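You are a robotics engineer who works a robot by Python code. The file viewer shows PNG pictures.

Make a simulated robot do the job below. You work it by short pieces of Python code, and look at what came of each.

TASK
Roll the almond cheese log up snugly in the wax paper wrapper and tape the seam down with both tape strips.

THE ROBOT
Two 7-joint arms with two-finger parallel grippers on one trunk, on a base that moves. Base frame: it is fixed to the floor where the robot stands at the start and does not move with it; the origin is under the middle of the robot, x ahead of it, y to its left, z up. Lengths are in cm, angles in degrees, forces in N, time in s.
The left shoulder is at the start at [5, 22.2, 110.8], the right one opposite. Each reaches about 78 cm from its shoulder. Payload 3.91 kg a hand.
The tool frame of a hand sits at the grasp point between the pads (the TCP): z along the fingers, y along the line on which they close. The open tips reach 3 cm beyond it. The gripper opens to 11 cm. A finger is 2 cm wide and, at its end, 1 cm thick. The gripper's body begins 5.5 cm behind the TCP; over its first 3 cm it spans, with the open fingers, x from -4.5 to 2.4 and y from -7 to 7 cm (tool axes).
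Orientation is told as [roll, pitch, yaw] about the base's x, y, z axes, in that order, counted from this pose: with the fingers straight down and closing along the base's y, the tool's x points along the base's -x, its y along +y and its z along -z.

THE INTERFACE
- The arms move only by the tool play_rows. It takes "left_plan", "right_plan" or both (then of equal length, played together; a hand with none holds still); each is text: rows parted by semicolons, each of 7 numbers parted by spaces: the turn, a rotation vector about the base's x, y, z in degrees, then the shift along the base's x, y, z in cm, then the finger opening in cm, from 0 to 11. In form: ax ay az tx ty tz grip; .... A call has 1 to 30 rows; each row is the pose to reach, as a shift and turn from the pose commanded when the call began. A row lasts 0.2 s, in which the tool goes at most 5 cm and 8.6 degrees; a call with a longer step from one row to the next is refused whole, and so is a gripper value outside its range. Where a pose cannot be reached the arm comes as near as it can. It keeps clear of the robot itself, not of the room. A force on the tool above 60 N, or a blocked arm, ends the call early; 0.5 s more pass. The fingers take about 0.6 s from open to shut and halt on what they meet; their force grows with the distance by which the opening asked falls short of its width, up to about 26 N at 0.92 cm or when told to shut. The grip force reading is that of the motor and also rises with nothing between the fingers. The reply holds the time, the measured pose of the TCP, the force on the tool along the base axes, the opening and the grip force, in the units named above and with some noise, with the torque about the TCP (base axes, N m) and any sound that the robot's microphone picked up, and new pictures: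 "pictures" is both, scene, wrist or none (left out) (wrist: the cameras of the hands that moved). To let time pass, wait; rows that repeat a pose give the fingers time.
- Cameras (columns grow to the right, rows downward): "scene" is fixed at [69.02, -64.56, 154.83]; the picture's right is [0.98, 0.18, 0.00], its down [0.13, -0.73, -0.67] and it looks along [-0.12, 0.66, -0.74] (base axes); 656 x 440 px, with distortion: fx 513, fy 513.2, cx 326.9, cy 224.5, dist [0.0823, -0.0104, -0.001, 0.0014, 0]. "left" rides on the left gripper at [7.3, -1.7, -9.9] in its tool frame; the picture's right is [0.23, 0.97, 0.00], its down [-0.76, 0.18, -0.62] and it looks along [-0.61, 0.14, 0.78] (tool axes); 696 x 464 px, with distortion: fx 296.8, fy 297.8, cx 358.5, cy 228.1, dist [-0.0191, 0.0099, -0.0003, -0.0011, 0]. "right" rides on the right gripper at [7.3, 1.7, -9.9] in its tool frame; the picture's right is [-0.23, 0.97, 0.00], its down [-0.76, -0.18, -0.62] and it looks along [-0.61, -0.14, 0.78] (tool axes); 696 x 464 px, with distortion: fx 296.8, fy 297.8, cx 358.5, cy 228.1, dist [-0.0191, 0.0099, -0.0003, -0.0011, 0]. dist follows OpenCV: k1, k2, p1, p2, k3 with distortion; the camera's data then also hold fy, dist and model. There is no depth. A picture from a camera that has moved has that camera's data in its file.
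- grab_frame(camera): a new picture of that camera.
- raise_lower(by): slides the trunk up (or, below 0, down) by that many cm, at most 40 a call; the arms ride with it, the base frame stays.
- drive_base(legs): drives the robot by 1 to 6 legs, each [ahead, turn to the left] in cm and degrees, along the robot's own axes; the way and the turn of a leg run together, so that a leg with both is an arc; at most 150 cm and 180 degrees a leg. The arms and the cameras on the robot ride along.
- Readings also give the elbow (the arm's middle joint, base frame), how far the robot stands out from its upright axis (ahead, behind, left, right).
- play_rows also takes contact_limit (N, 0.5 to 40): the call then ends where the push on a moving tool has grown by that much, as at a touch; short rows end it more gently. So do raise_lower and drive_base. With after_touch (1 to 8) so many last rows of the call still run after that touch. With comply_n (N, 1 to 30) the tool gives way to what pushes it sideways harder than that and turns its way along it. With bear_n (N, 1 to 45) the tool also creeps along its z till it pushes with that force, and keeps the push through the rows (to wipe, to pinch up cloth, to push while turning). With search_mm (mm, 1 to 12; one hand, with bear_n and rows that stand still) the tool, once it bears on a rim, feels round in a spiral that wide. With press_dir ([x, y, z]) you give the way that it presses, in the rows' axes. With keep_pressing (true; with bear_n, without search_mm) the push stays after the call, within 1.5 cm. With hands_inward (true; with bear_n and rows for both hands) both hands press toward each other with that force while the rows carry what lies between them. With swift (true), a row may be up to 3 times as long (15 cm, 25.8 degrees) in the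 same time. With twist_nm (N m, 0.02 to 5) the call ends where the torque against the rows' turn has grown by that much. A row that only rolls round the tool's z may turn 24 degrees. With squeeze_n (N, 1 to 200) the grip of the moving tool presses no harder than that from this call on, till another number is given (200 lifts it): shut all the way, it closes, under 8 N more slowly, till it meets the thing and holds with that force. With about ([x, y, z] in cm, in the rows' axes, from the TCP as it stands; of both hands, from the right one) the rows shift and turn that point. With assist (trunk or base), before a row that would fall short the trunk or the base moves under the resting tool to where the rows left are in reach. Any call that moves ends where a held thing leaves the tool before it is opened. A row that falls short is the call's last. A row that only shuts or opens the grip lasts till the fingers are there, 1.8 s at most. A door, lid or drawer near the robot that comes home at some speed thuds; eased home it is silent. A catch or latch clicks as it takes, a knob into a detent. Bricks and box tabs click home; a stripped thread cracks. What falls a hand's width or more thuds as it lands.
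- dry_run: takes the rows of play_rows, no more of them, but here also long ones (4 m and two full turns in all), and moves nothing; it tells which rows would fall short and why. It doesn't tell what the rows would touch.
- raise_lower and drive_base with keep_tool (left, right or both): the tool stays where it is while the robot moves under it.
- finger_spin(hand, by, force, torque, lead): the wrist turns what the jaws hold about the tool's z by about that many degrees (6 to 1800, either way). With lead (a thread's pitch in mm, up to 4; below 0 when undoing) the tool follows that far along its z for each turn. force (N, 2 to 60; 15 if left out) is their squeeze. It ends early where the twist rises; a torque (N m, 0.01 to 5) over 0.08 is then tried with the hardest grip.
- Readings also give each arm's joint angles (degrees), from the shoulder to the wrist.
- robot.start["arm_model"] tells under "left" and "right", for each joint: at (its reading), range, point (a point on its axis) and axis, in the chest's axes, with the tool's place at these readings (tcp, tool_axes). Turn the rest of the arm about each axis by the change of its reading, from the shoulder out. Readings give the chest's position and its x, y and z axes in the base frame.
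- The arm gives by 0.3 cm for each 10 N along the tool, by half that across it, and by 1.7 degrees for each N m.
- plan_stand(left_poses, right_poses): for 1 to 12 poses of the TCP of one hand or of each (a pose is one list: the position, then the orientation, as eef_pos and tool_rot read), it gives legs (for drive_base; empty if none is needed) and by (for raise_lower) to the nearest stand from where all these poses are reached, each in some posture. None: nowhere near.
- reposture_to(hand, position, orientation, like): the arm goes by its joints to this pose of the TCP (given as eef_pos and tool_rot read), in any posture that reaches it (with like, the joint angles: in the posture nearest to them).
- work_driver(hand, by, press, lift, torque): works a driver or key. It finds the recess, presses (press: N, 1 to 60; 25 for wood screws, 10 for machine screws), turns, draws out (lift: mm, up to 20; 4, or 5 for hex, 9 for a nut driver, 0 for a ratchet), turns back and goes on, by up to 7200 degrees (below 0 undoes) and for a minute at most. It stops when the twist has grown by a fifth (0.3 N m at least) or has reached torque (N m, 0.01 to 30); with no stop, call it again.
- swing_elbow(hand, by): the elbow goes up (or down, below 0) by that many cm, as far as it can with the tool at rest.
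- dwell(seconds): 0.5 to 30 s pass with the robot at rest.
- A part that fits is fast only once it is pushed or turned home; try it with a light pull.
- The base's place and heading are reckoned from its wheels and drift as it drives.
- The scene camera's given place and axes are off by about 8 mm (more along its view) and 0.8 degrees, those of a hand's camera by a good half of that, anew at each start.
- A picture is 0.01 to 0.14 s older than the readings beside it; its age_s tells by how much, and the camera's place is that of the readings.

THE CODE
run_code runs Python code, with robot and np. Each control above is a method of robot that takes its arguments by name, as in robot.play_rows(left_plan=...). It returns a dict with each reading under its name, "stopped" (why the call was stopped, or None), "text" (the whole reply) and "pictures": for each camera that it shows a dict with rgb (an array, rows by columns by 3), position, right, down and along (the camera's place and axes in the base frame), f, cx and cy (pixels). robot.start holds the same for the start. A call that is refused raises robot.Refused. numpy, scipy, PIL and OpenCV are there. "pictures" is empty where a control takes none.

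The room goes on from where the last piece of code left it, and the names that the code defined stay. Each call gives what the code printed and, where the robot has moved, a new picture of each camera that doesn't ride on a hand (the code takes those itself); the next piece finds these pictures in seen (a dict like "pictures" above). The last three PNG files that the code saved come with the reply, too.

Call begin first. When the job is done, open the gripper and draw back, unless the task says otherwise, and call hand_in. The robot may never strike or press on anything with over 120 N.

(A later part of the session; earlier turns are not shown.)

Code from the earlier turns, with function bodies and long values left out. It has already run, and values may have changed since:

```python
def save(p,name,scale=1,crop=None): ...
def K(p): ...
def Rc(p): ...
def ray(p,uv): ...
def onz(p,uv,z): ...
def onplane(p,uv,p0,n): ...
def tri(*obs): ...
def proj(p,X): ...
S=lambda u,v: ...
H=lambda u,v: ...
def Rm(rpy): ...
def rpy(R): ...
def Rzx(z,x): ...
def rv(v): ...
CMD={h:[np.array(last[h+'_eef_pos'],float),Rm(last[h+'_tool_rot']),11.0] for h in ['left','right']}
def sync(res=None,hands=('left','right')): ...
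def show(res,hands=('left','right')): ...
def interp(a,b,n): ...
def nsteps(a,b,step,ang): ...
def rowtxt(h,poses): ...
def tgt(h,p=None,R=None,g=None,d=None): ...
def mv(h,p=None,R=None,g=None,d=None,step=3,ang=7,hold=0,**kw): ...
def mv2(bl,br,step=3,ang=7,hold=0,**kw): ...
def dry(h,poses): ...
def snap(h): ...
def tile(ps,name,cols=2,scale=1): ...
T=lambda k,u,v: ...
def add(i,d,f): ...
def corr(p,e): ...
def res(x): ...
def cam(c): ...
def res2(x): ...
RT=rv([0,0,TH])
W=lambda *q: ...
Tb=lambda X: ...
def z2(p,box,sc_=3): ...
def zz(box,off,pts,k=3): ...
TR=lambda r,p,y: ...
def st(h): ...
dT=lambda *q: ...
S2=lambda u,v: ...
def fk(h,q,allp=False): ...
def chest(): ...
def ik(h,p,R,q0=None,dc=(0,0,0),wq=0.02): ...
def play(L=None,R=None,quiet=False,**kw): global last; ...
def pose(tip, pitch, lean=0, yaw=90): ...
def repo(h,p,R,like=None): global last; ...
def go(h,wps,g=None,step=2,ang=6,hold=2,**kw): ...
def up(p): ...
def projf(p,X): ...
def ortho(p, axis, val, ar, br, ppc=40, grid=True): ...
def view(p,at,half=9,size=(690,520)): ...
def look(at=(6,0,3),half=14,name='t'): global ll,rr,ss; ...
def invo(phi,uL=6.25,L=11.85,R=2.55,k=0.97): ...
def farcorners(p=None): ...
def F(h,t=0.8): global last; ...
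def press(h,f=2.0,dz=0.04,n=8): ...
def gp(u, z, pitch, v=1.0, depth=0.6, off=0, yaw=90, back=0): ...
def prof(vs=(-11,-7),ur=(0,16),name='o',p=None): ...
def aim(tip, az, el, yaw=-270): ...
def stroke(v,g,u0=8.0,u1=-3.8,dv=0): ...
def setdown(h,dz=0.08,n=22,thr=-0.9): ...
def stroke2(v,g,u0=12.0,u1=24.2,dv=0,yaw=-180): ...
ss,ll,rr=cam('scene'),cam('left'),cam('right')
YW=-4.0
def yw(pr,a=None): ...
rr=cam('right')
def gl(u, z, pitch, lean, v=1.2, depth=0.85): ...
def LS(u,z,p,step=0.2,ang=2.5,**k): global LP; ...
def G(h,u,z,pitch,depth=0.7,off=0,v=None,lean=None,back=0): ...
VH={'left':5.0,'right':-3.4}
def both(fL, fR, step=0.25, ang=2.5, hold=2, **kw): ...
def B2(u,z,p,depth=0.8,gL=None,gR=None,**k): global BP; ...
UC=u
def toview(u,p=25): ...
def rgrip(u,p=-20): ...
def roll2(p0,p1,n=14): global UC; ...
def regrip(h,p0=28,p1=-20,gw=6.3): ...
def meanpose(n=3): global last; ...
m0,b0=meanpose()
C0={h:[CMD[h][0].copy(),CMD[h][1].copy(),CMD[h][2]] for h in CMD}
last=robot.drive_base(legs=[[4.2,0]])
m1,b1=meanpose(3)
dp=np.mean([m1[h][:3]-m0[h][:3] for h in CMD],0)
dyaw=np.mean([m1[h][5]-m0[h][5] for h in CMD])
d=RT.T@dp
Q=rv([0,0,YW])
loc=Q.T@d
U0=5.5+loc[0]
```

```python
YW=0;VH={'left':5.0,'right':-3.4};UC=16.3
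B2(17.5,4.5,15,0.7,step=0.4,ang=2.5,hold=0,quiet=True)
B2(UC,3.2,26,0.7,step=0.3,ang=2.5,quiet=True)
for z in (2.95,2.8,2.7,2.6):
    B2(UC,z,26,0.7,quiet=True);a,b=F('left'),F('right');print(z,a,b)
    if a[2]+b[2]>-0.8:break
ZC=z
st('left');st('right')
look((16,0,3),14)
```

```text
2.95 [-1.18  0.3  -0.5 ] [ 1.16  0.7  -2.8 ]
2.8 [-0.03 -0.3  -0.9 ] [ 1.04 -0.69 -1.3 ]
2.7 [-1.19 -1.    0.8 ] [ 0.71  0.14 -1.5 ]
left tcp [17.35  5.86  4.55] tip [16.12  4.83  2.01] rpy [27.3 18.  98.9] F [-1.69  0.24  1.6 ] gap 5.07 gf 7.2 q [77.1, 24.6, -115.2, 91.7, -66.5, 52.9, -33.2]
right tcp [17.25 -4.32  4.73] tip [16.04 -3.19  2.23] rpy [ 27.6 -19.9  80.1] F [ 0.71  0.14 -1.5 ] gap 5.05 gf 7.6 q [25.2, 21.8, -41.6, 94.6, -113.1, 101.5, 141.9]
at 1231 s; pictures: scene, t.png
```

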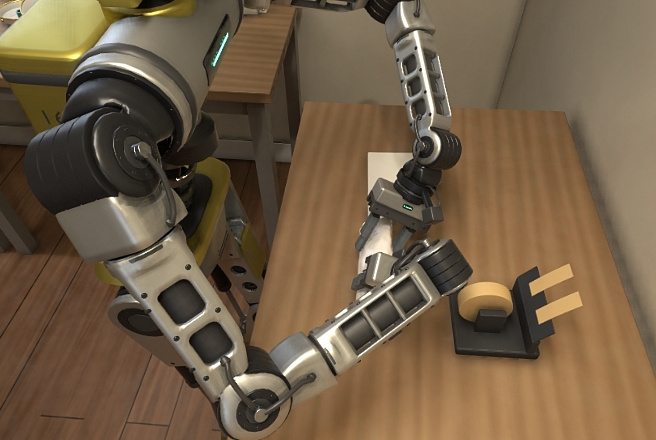

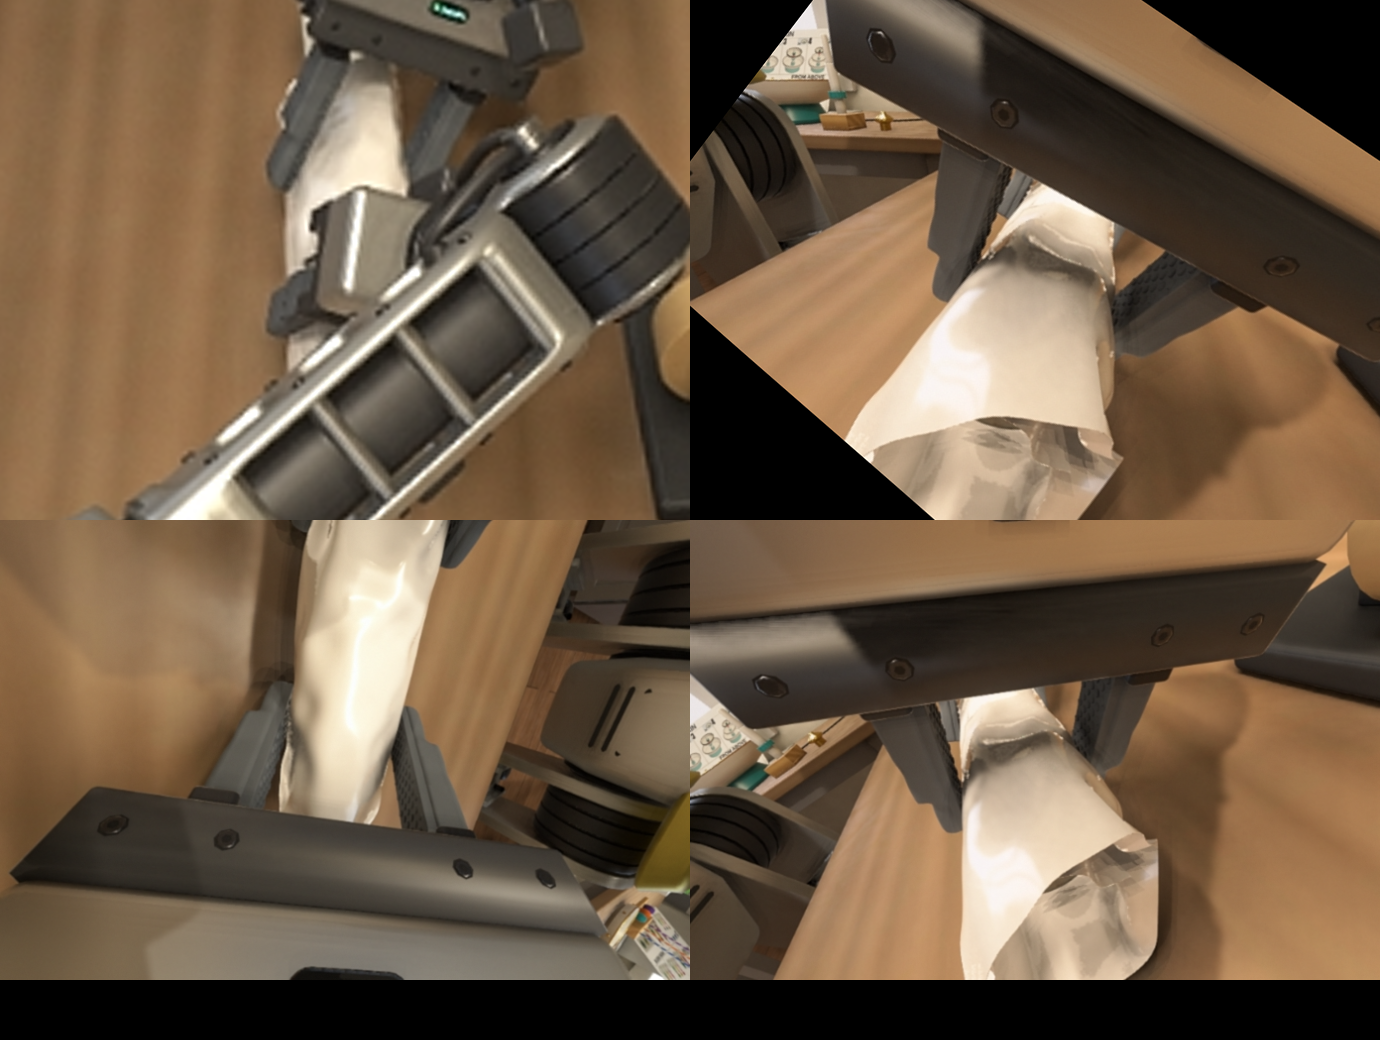

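```python
ZC=2.68
regrip('left',26)
toview(UC)
look((16,0,3),14)
prof((-11,-7),(7,25))
```

```text
left tcp [15.61  5.69  4.5 ] tip [16.56  4.67  1.84] rpy [-21.   18.5  82.6] F [-1.61 -1.17  0.5 ] gap 5.13 gf 7.8 q [74.7, 28.3, -122.6, 122.4, -154.7, 54.8, 26.9]
at 1247 s; pictures: scene, t.png, o.png
```

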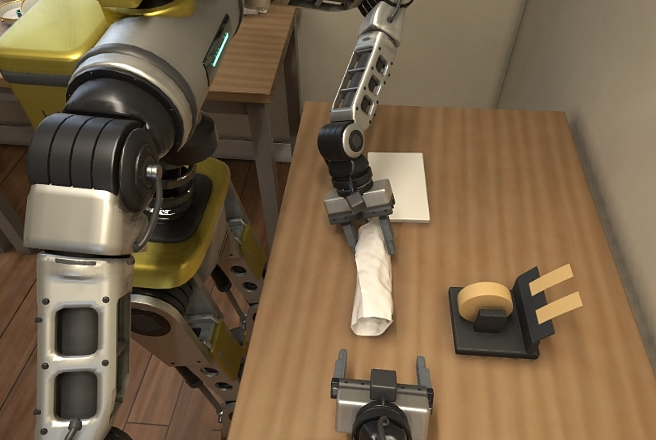

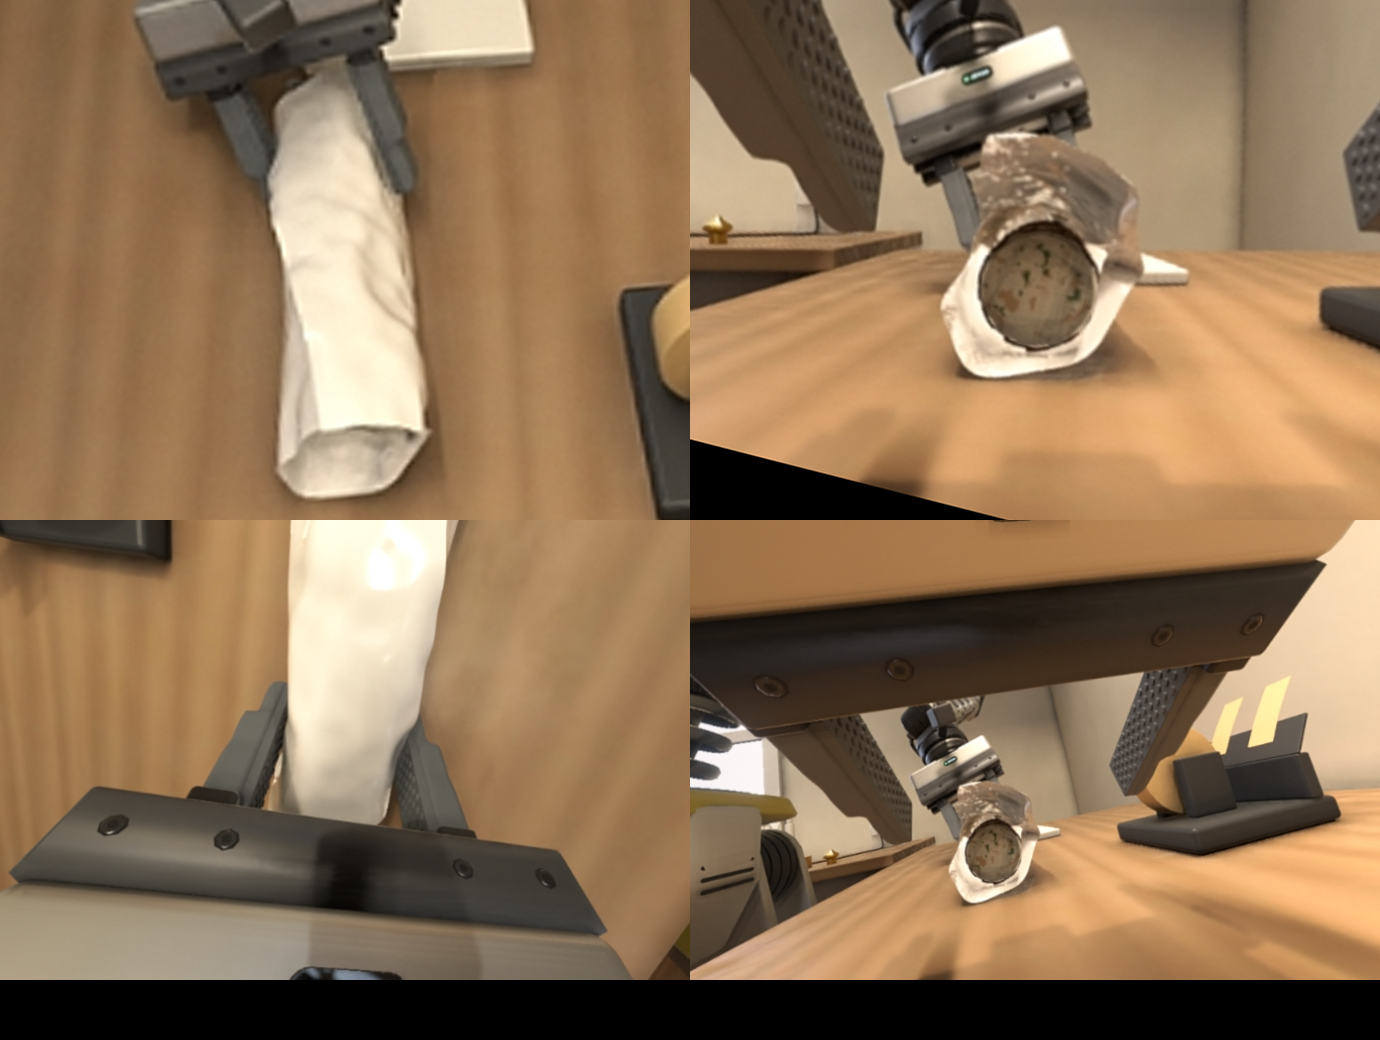

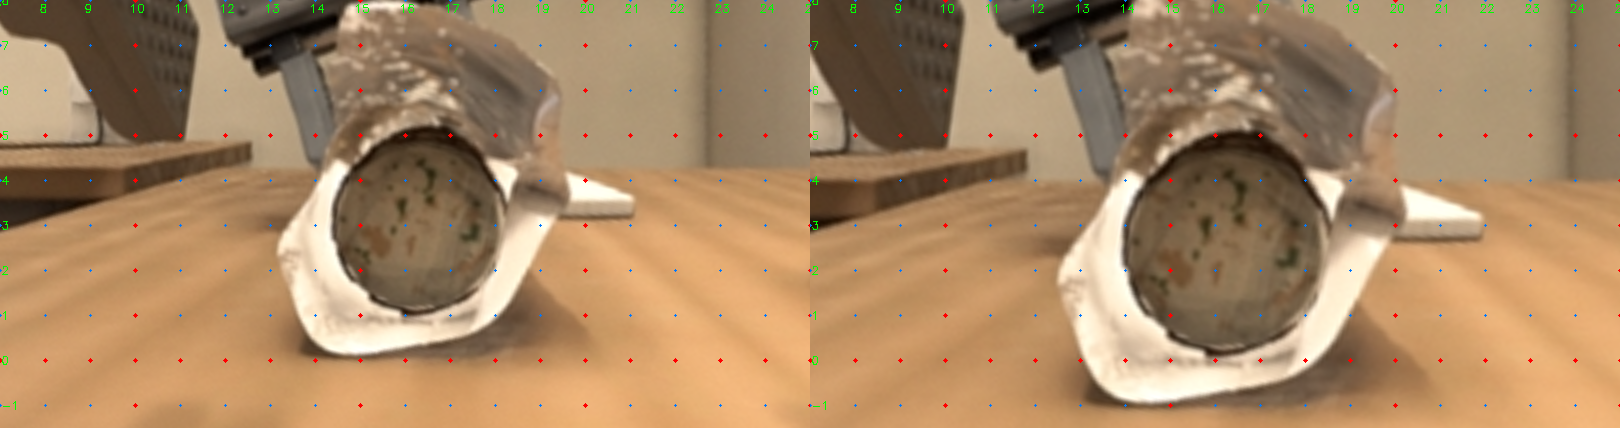

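```python
for h in CMD: dry(h,[list(G(h,u,z,p))+[CMD[h][2]] for u,z,p in ([(16.3,8,-8)] if h=='right' else [])+[(16.3,2.7,-20),(15,3,27),(15,2.7,-20)]])
u=UC
go('right',[list(pose((u+1,-13,11),-3,-40,-270))+[9],list(G('right',u,ZC,-6,depth=-6.5))+[8.4]],step=1.5,ang=5,quiet=True)
mv('right',hold=2,quiet=True)
go('right',[G('right',u,ZC,-6,depth=0.3,off=-0.2)],step=0.6,quiet=True)
look((16,0,3),14,'a')
go('right',[list(G('right',u,ZC,-8,depth=0.3,off=-0.7))+[7.2],list(G('right',u,ZC,-20,depth=0.2,off=-0.4))+[6.6]],step=0.15,ang=2.5,hold=1,quiet=True)
go('right',[G('right',u,ZC,-20,depth=0.3)],g=5.7,step=0.08,hold=3,quiet=True)
go('right',[G('right',u,ZC,-20,depth=0.7)],step=0.2,quiet=True)
mv('right',g=0,hold=6,squeeze_n=9)
look((16,0,3),14)
```

```text
every row is in reach
every row is in reach
right tcp [15.54 -4.3   4.73] tip [16.48 -3.17  2.12] rpy [-21.4 -20.6  98.2] F [-0.81 -0.13  0.2 ] gap 5.12 gf 7.2 q [9.1, 36.0, -50.6, 125.7, -154.9, 71.6, 145.6]
at 1261 s; pictures: scene, a.png, t.png
```

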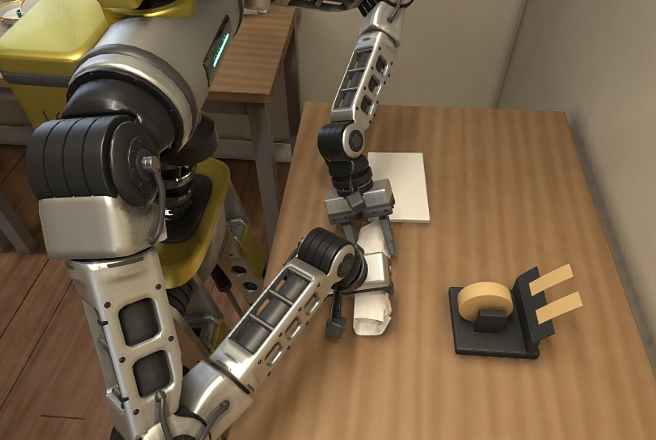

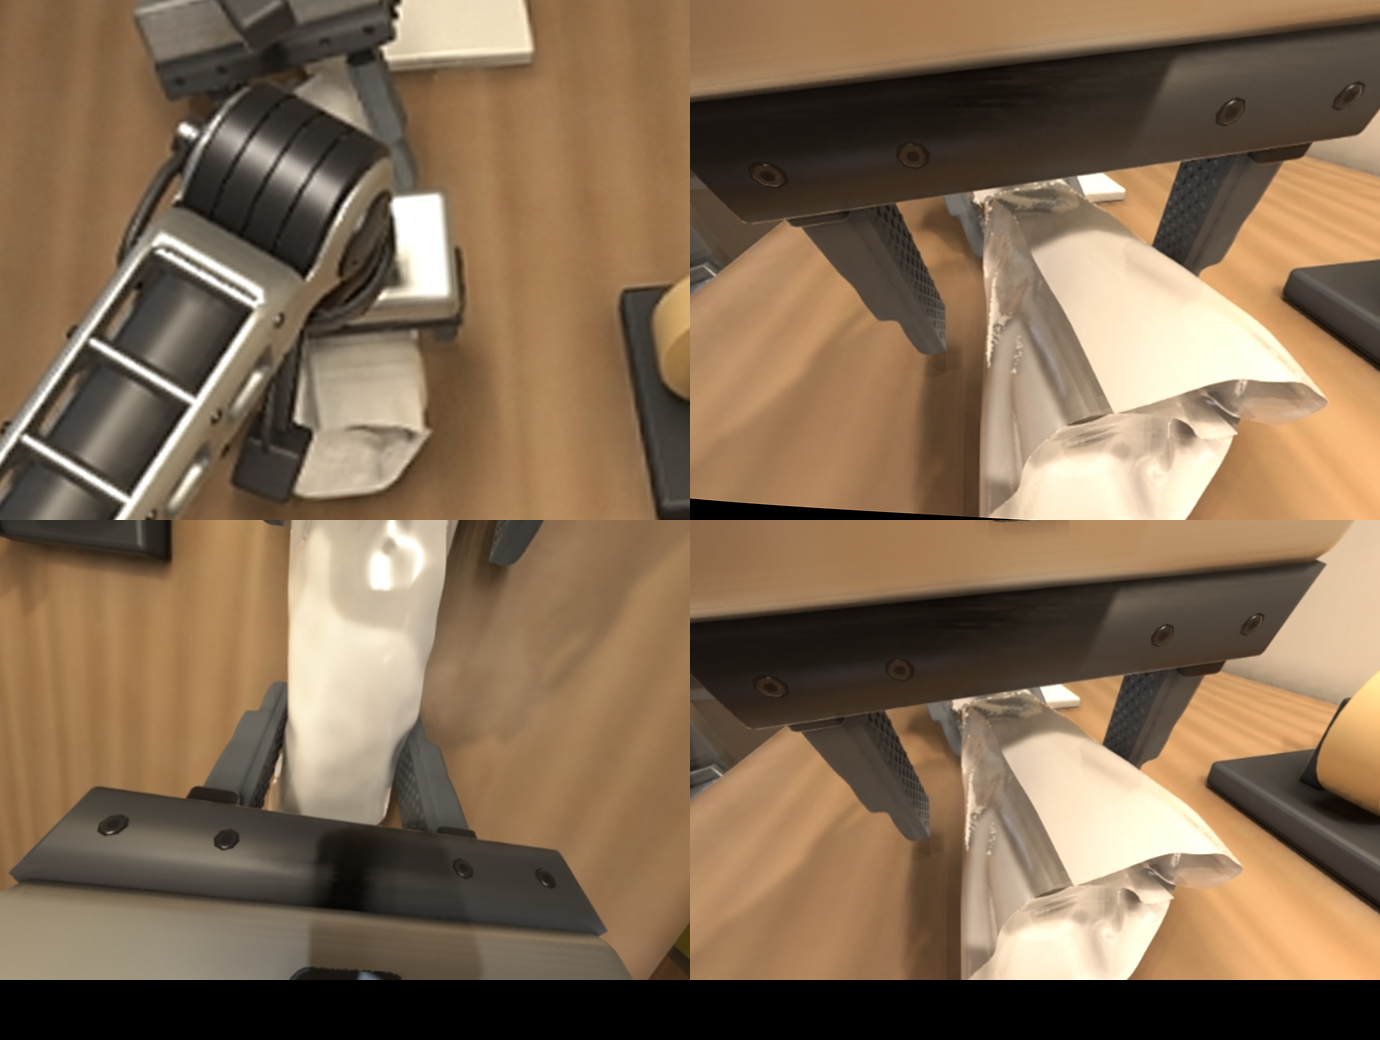

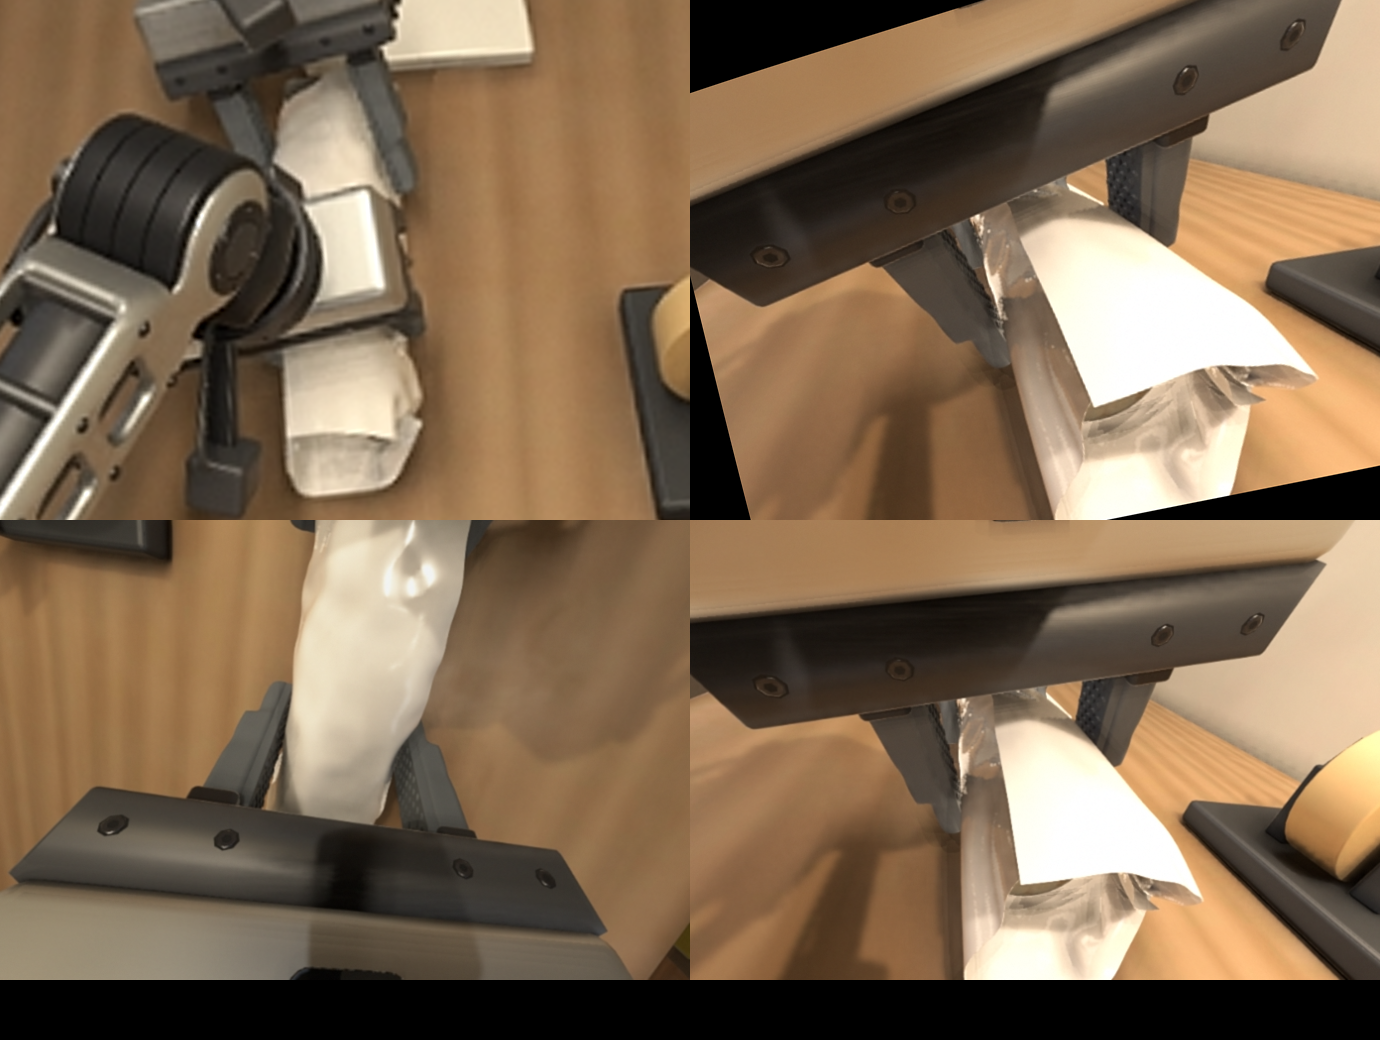

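```python
B2(16.3,3.1,-17,0.7,quiet=True,hold=0)
UC=15.2
B2(UC,3.1,26,0.7,step=0.3,ang=3,quiet=True)
for z in (2.85,2.72,2.62):
    B2(UC,z,26,0.7,quiet=True);a,b=F('left'),F('right');print(z,a,b)
    if a[2]+b[2]>-0.8:break
ZC=max(z,2.66)
look((16,0,3),14,'a')
regrip('left',26,gw=6.0)
look((16,0,3),14)
```

```text
2.85 [-0.45  0.64  0.2 ] [ 0.16 -0.52  3.5 ]
left tcp [14.42  5.9   4.76] tip [15.36  4.87  2.11] rpy [-20.9  18.7  82.6] F [-1.98  0.27  0.2 ] gap 5.14 gf 7.5 q [75.6, 27.5, -124.5, 124.3, -156.2, 55.9, 29.9]
at 1277 s; pictures: scene, a.png, t.png
```

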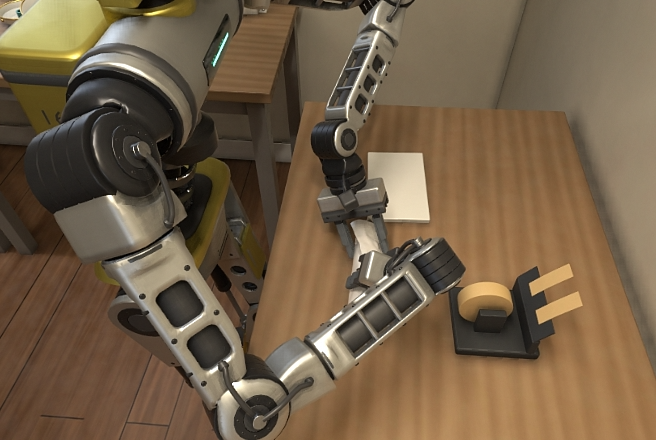

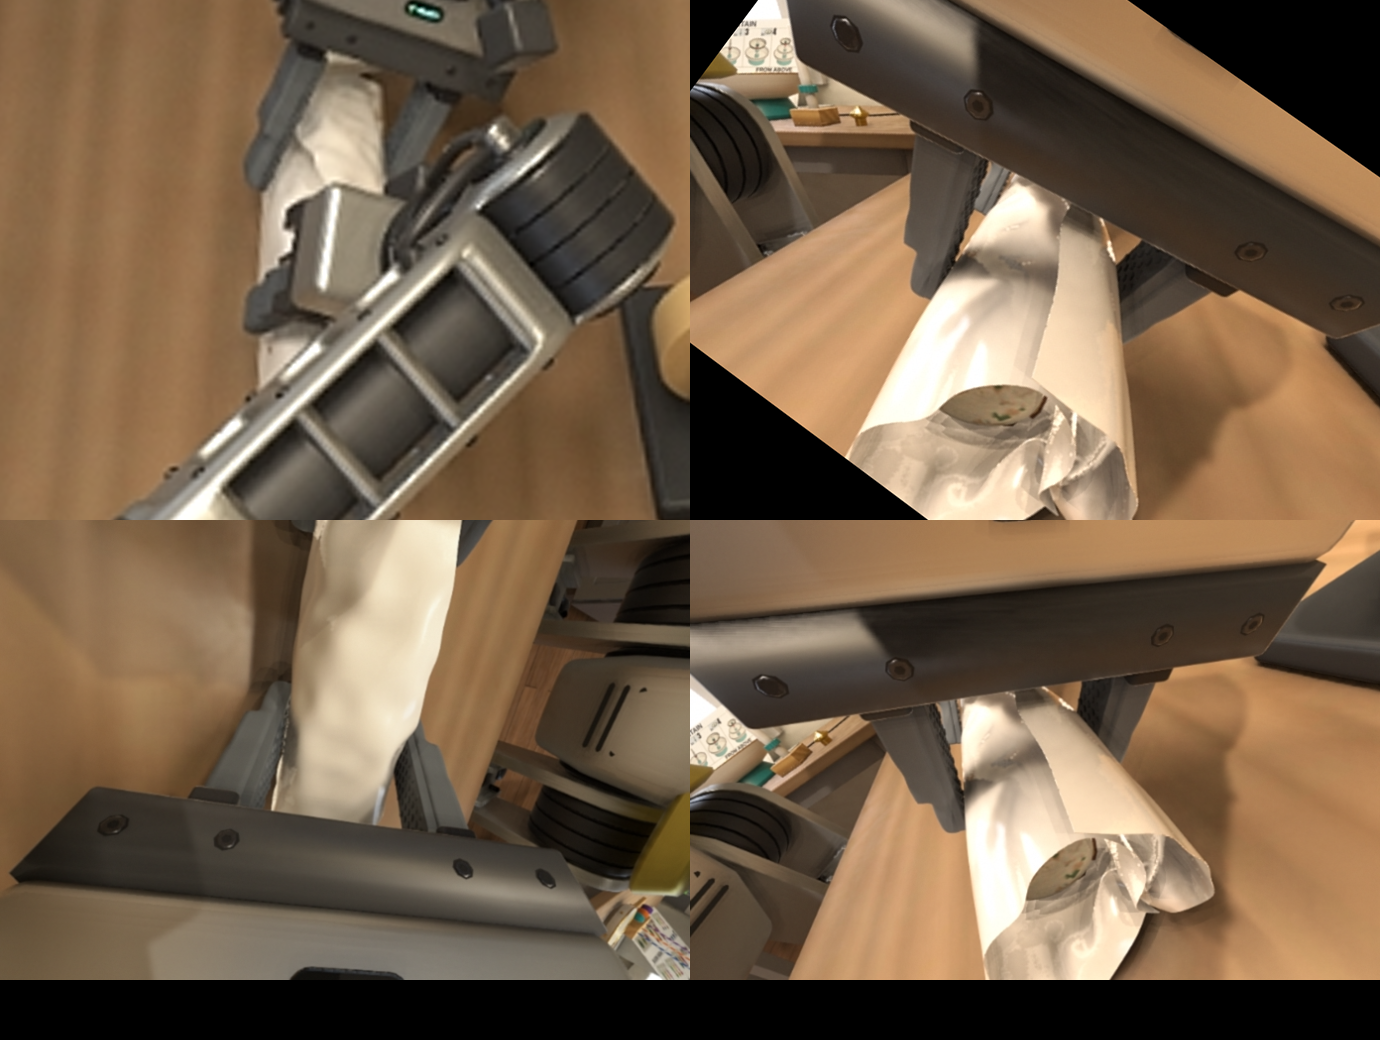

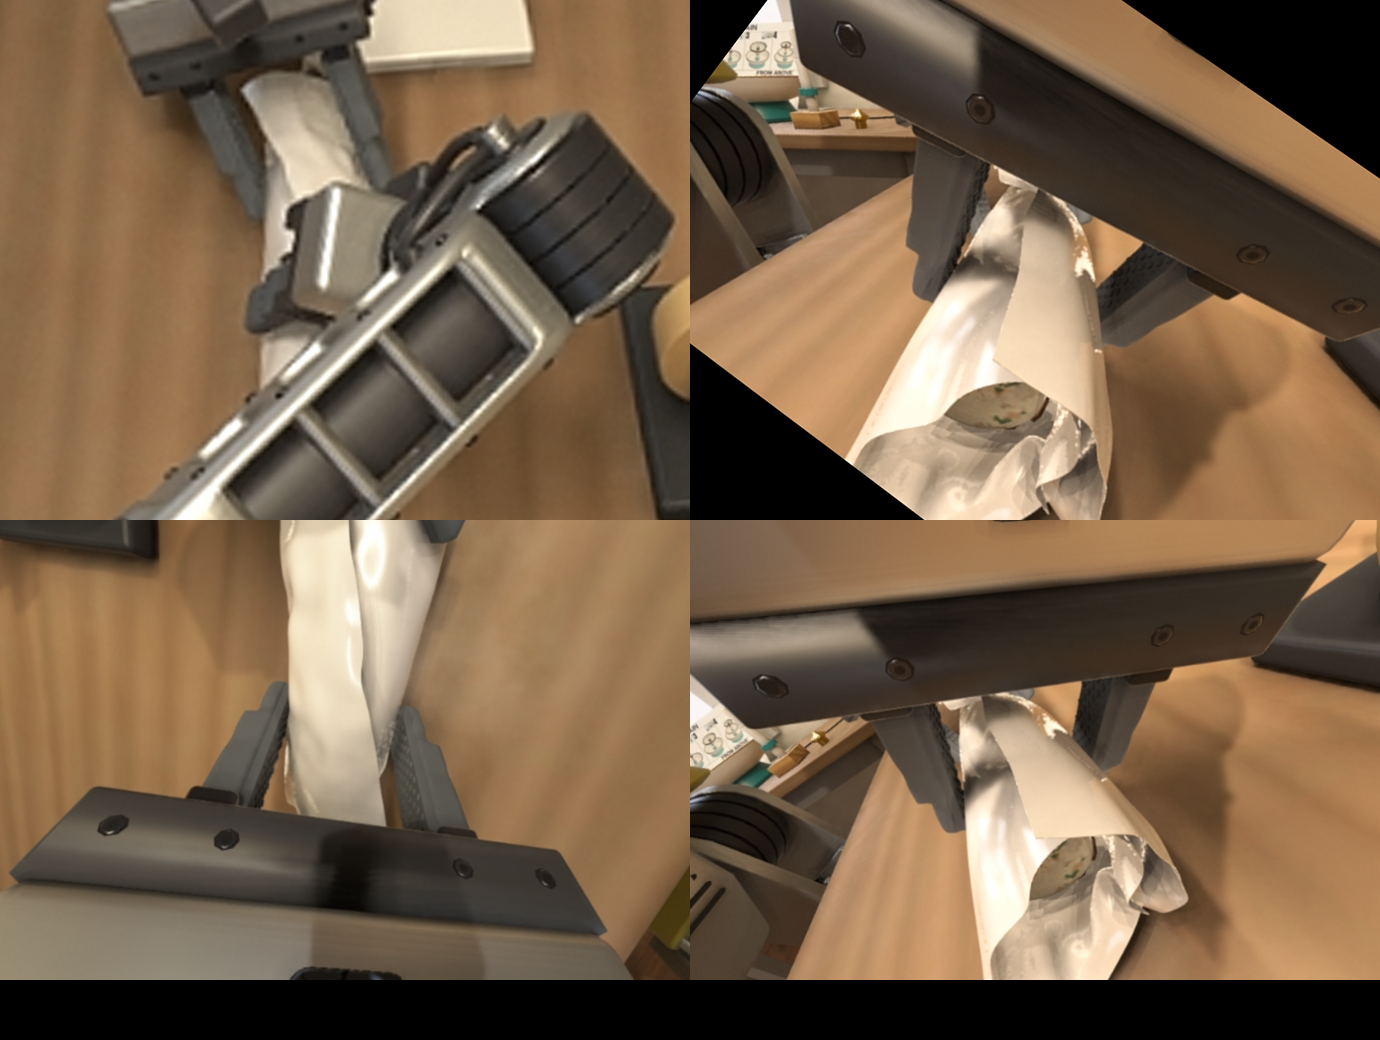

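```python
print(F('left'),F('right'))
mv('right',g=6.0,hold=4,squeeze_n=200,quiet=True)
go('right',[G('right',UC,3.1,15,depth=0.2)],g=7.0,step=0.2,quiet=True)
go('right',[G('right',UC,3.1,10,depth=-6.5)],step=0.7,quiet=True)
mv('right',g=10,quiet=True)
go('right',[pose((UC+2,-13,11),5,-40,-270),pose((UC+1.7,-17.5,6.0),0,-62,-270)],step=1.5,ang=5,quiet=True)
look((15,0,3),14)
prof((-11,-7),(6,24))
tile([view(rr,(15.2,-7,3.5),5.5,(900,800)),view(ss,(15.2,0,3),11,(900,800))],'a')
```

```text
[-2.45 -0.49  0.5 ] [1.22 0.2  3.4 ]
at 1287 s; pictures: scene, t.png, o.png, a.png
```

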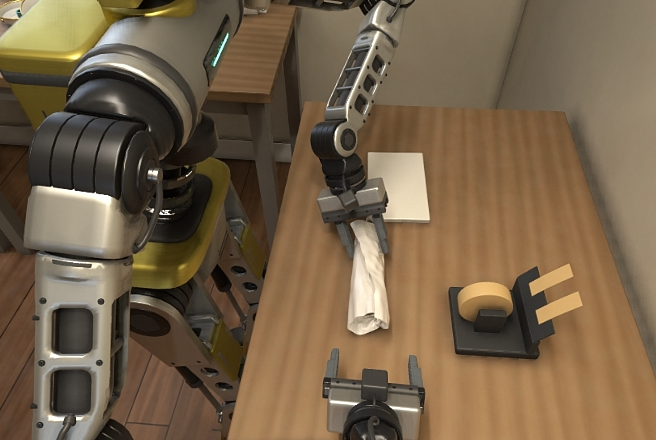

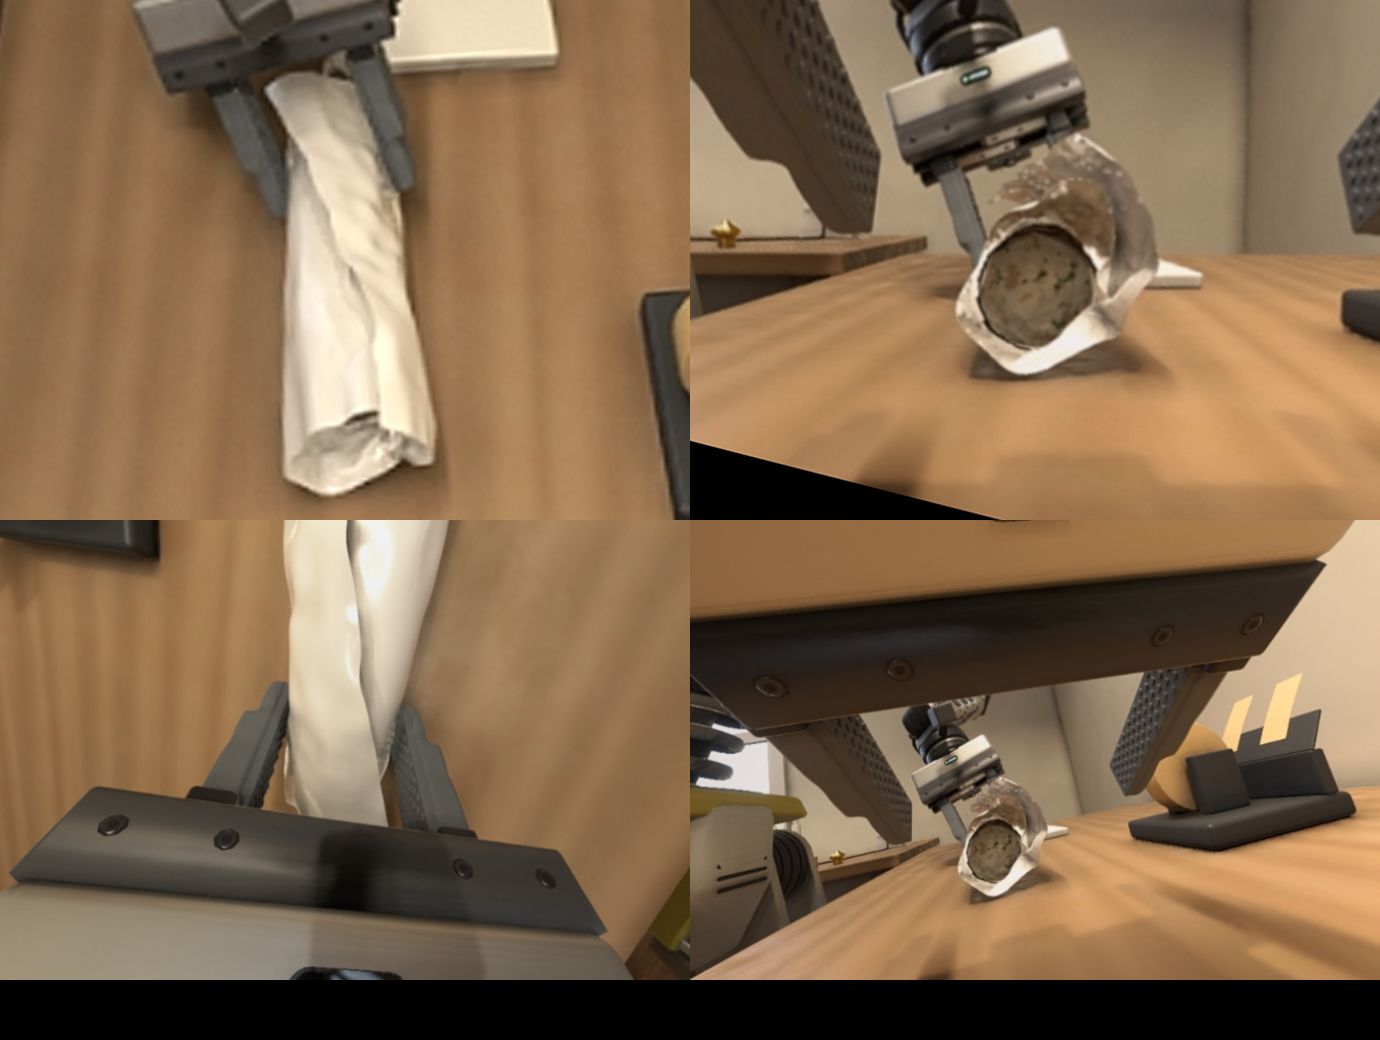

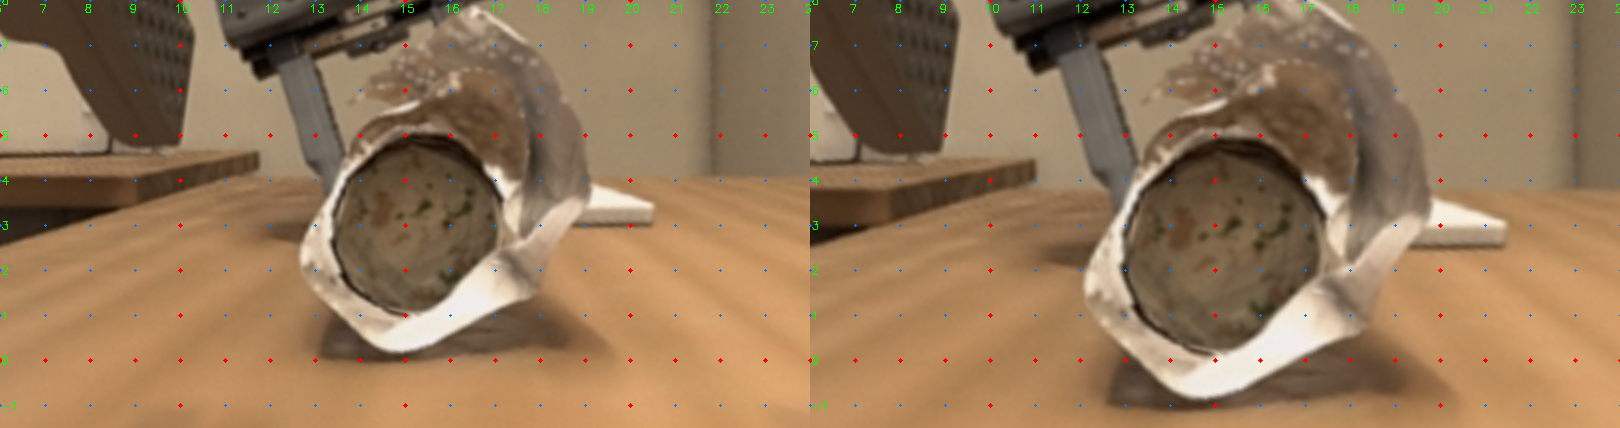

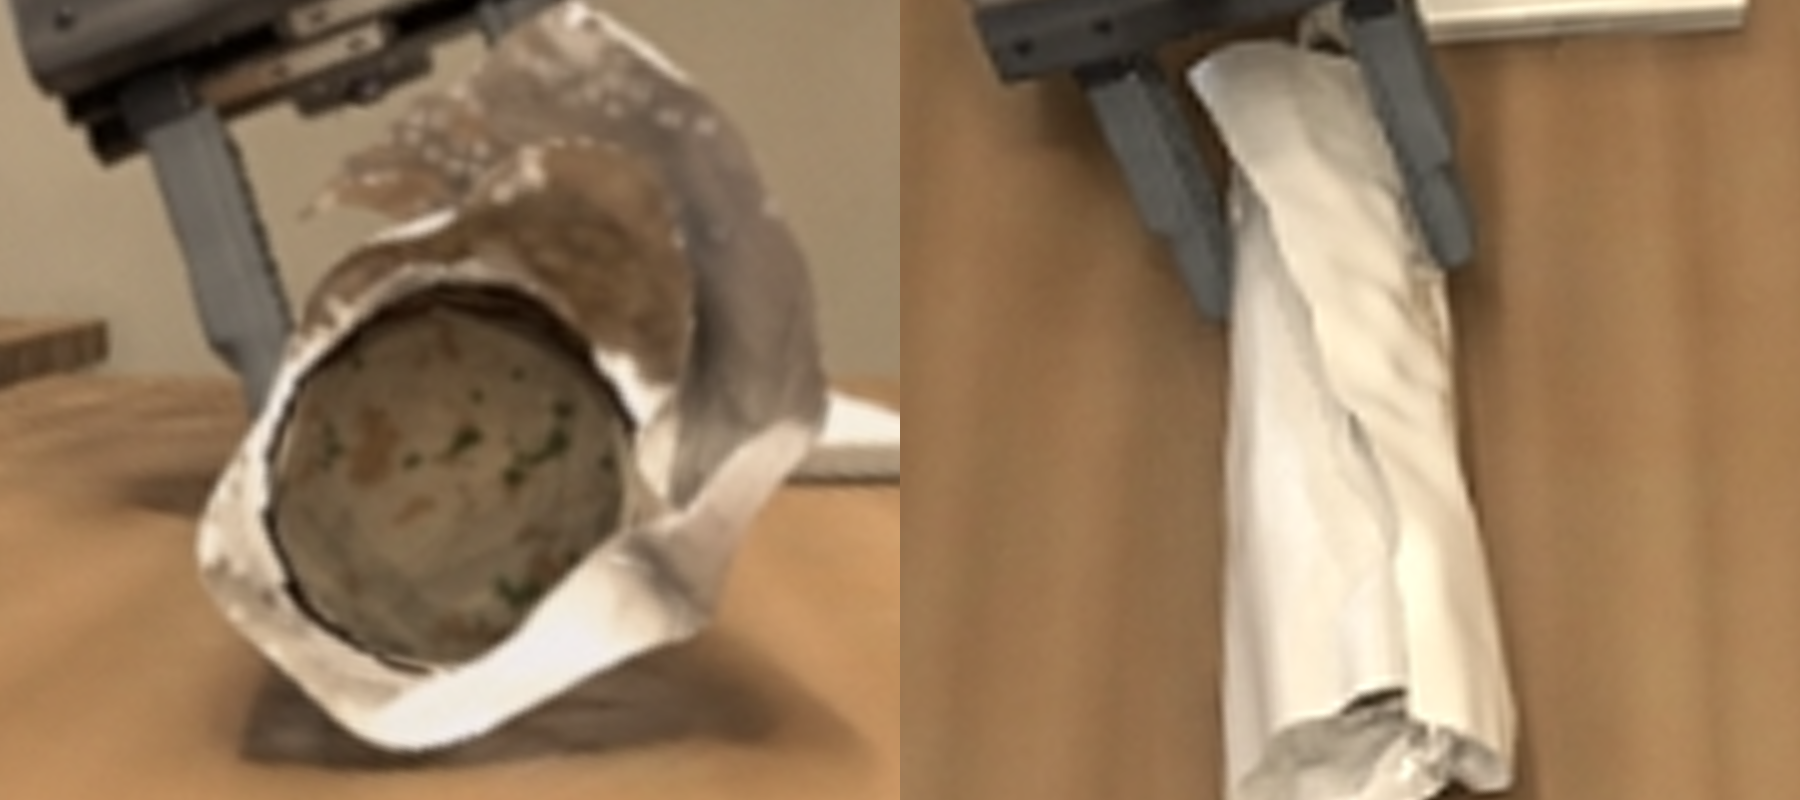

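```python
u=UC;VH['right']=-4.0;ZC=2.75
go('right',[list(pose((u+1,-13,11.5),-3,-40,-270))+[9],list(G('right',u,ZC,-4,depth=-7,off=0.4))+[8.4]],step=1.5,ang=5,quiet=True)
mv('right',hold=2,quiet=True)
go('right',[G('right',u,ZC,-2,depth=0.7,off=0.4)],step=0.6,quiet=True)
go('right',[list(G('right',u,ZC,0,depth=0.7,off=-0.2))+[6.2]],step=0.08,hold=2,quiet=True)
go('right',[list(G('right',u,ZC,-20,depth=0.5,off=-0.1))+[5.7]],step=0.15,ang=2.5,hold=2,quiet=True)
go('right',[G('right',u,ZC,-20,depth=0.7)],step=0.2,quiet=True)
mv('right',g=0,hold=6,squeeze_n=9)
look((16,0,3),14,'a')
roll2(-20,22)
look((16,0,3),14)
```

```text
right tcp [14.58 -4.99  4.74] tip [15.51 -3.88  2.12] rpy [-21.1 -20.4  97.9] F [-1.64  0.74  0.2 ] gap 5.14 gf 7.4 q [5.0, 36.0, -47.7, 127.6, -156.1, 72.5, 143.9]
left tcp [17.87  5.87  4.75] tip [16.81  4.85  2.14] rpy [23.3 18.4 97.6] F [-0.53  0.85  0.1 ] gap 5.14 gf 7.2 q [79.0, 24.5, -116.9, 93.4, -69.5, 49.7, -31.2]
right tcp [18.1  -5.04  4.89] tip [17.05 -3.93  2.31] rpy [ 23.7 -20.1  81.7] F [-0.24 -0.48  1.1 ] gap 5.13 gf 7.2 q [25.6, 23.4, -42.2, 96.2, -114.5, 99.4, 140.7]
UC 17.12 [ 0.22 -0.92 -0.5 ] [-0.19 -0.99  0.6 ]
at 1306 s; pictures: scene, a.png, t.png
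```

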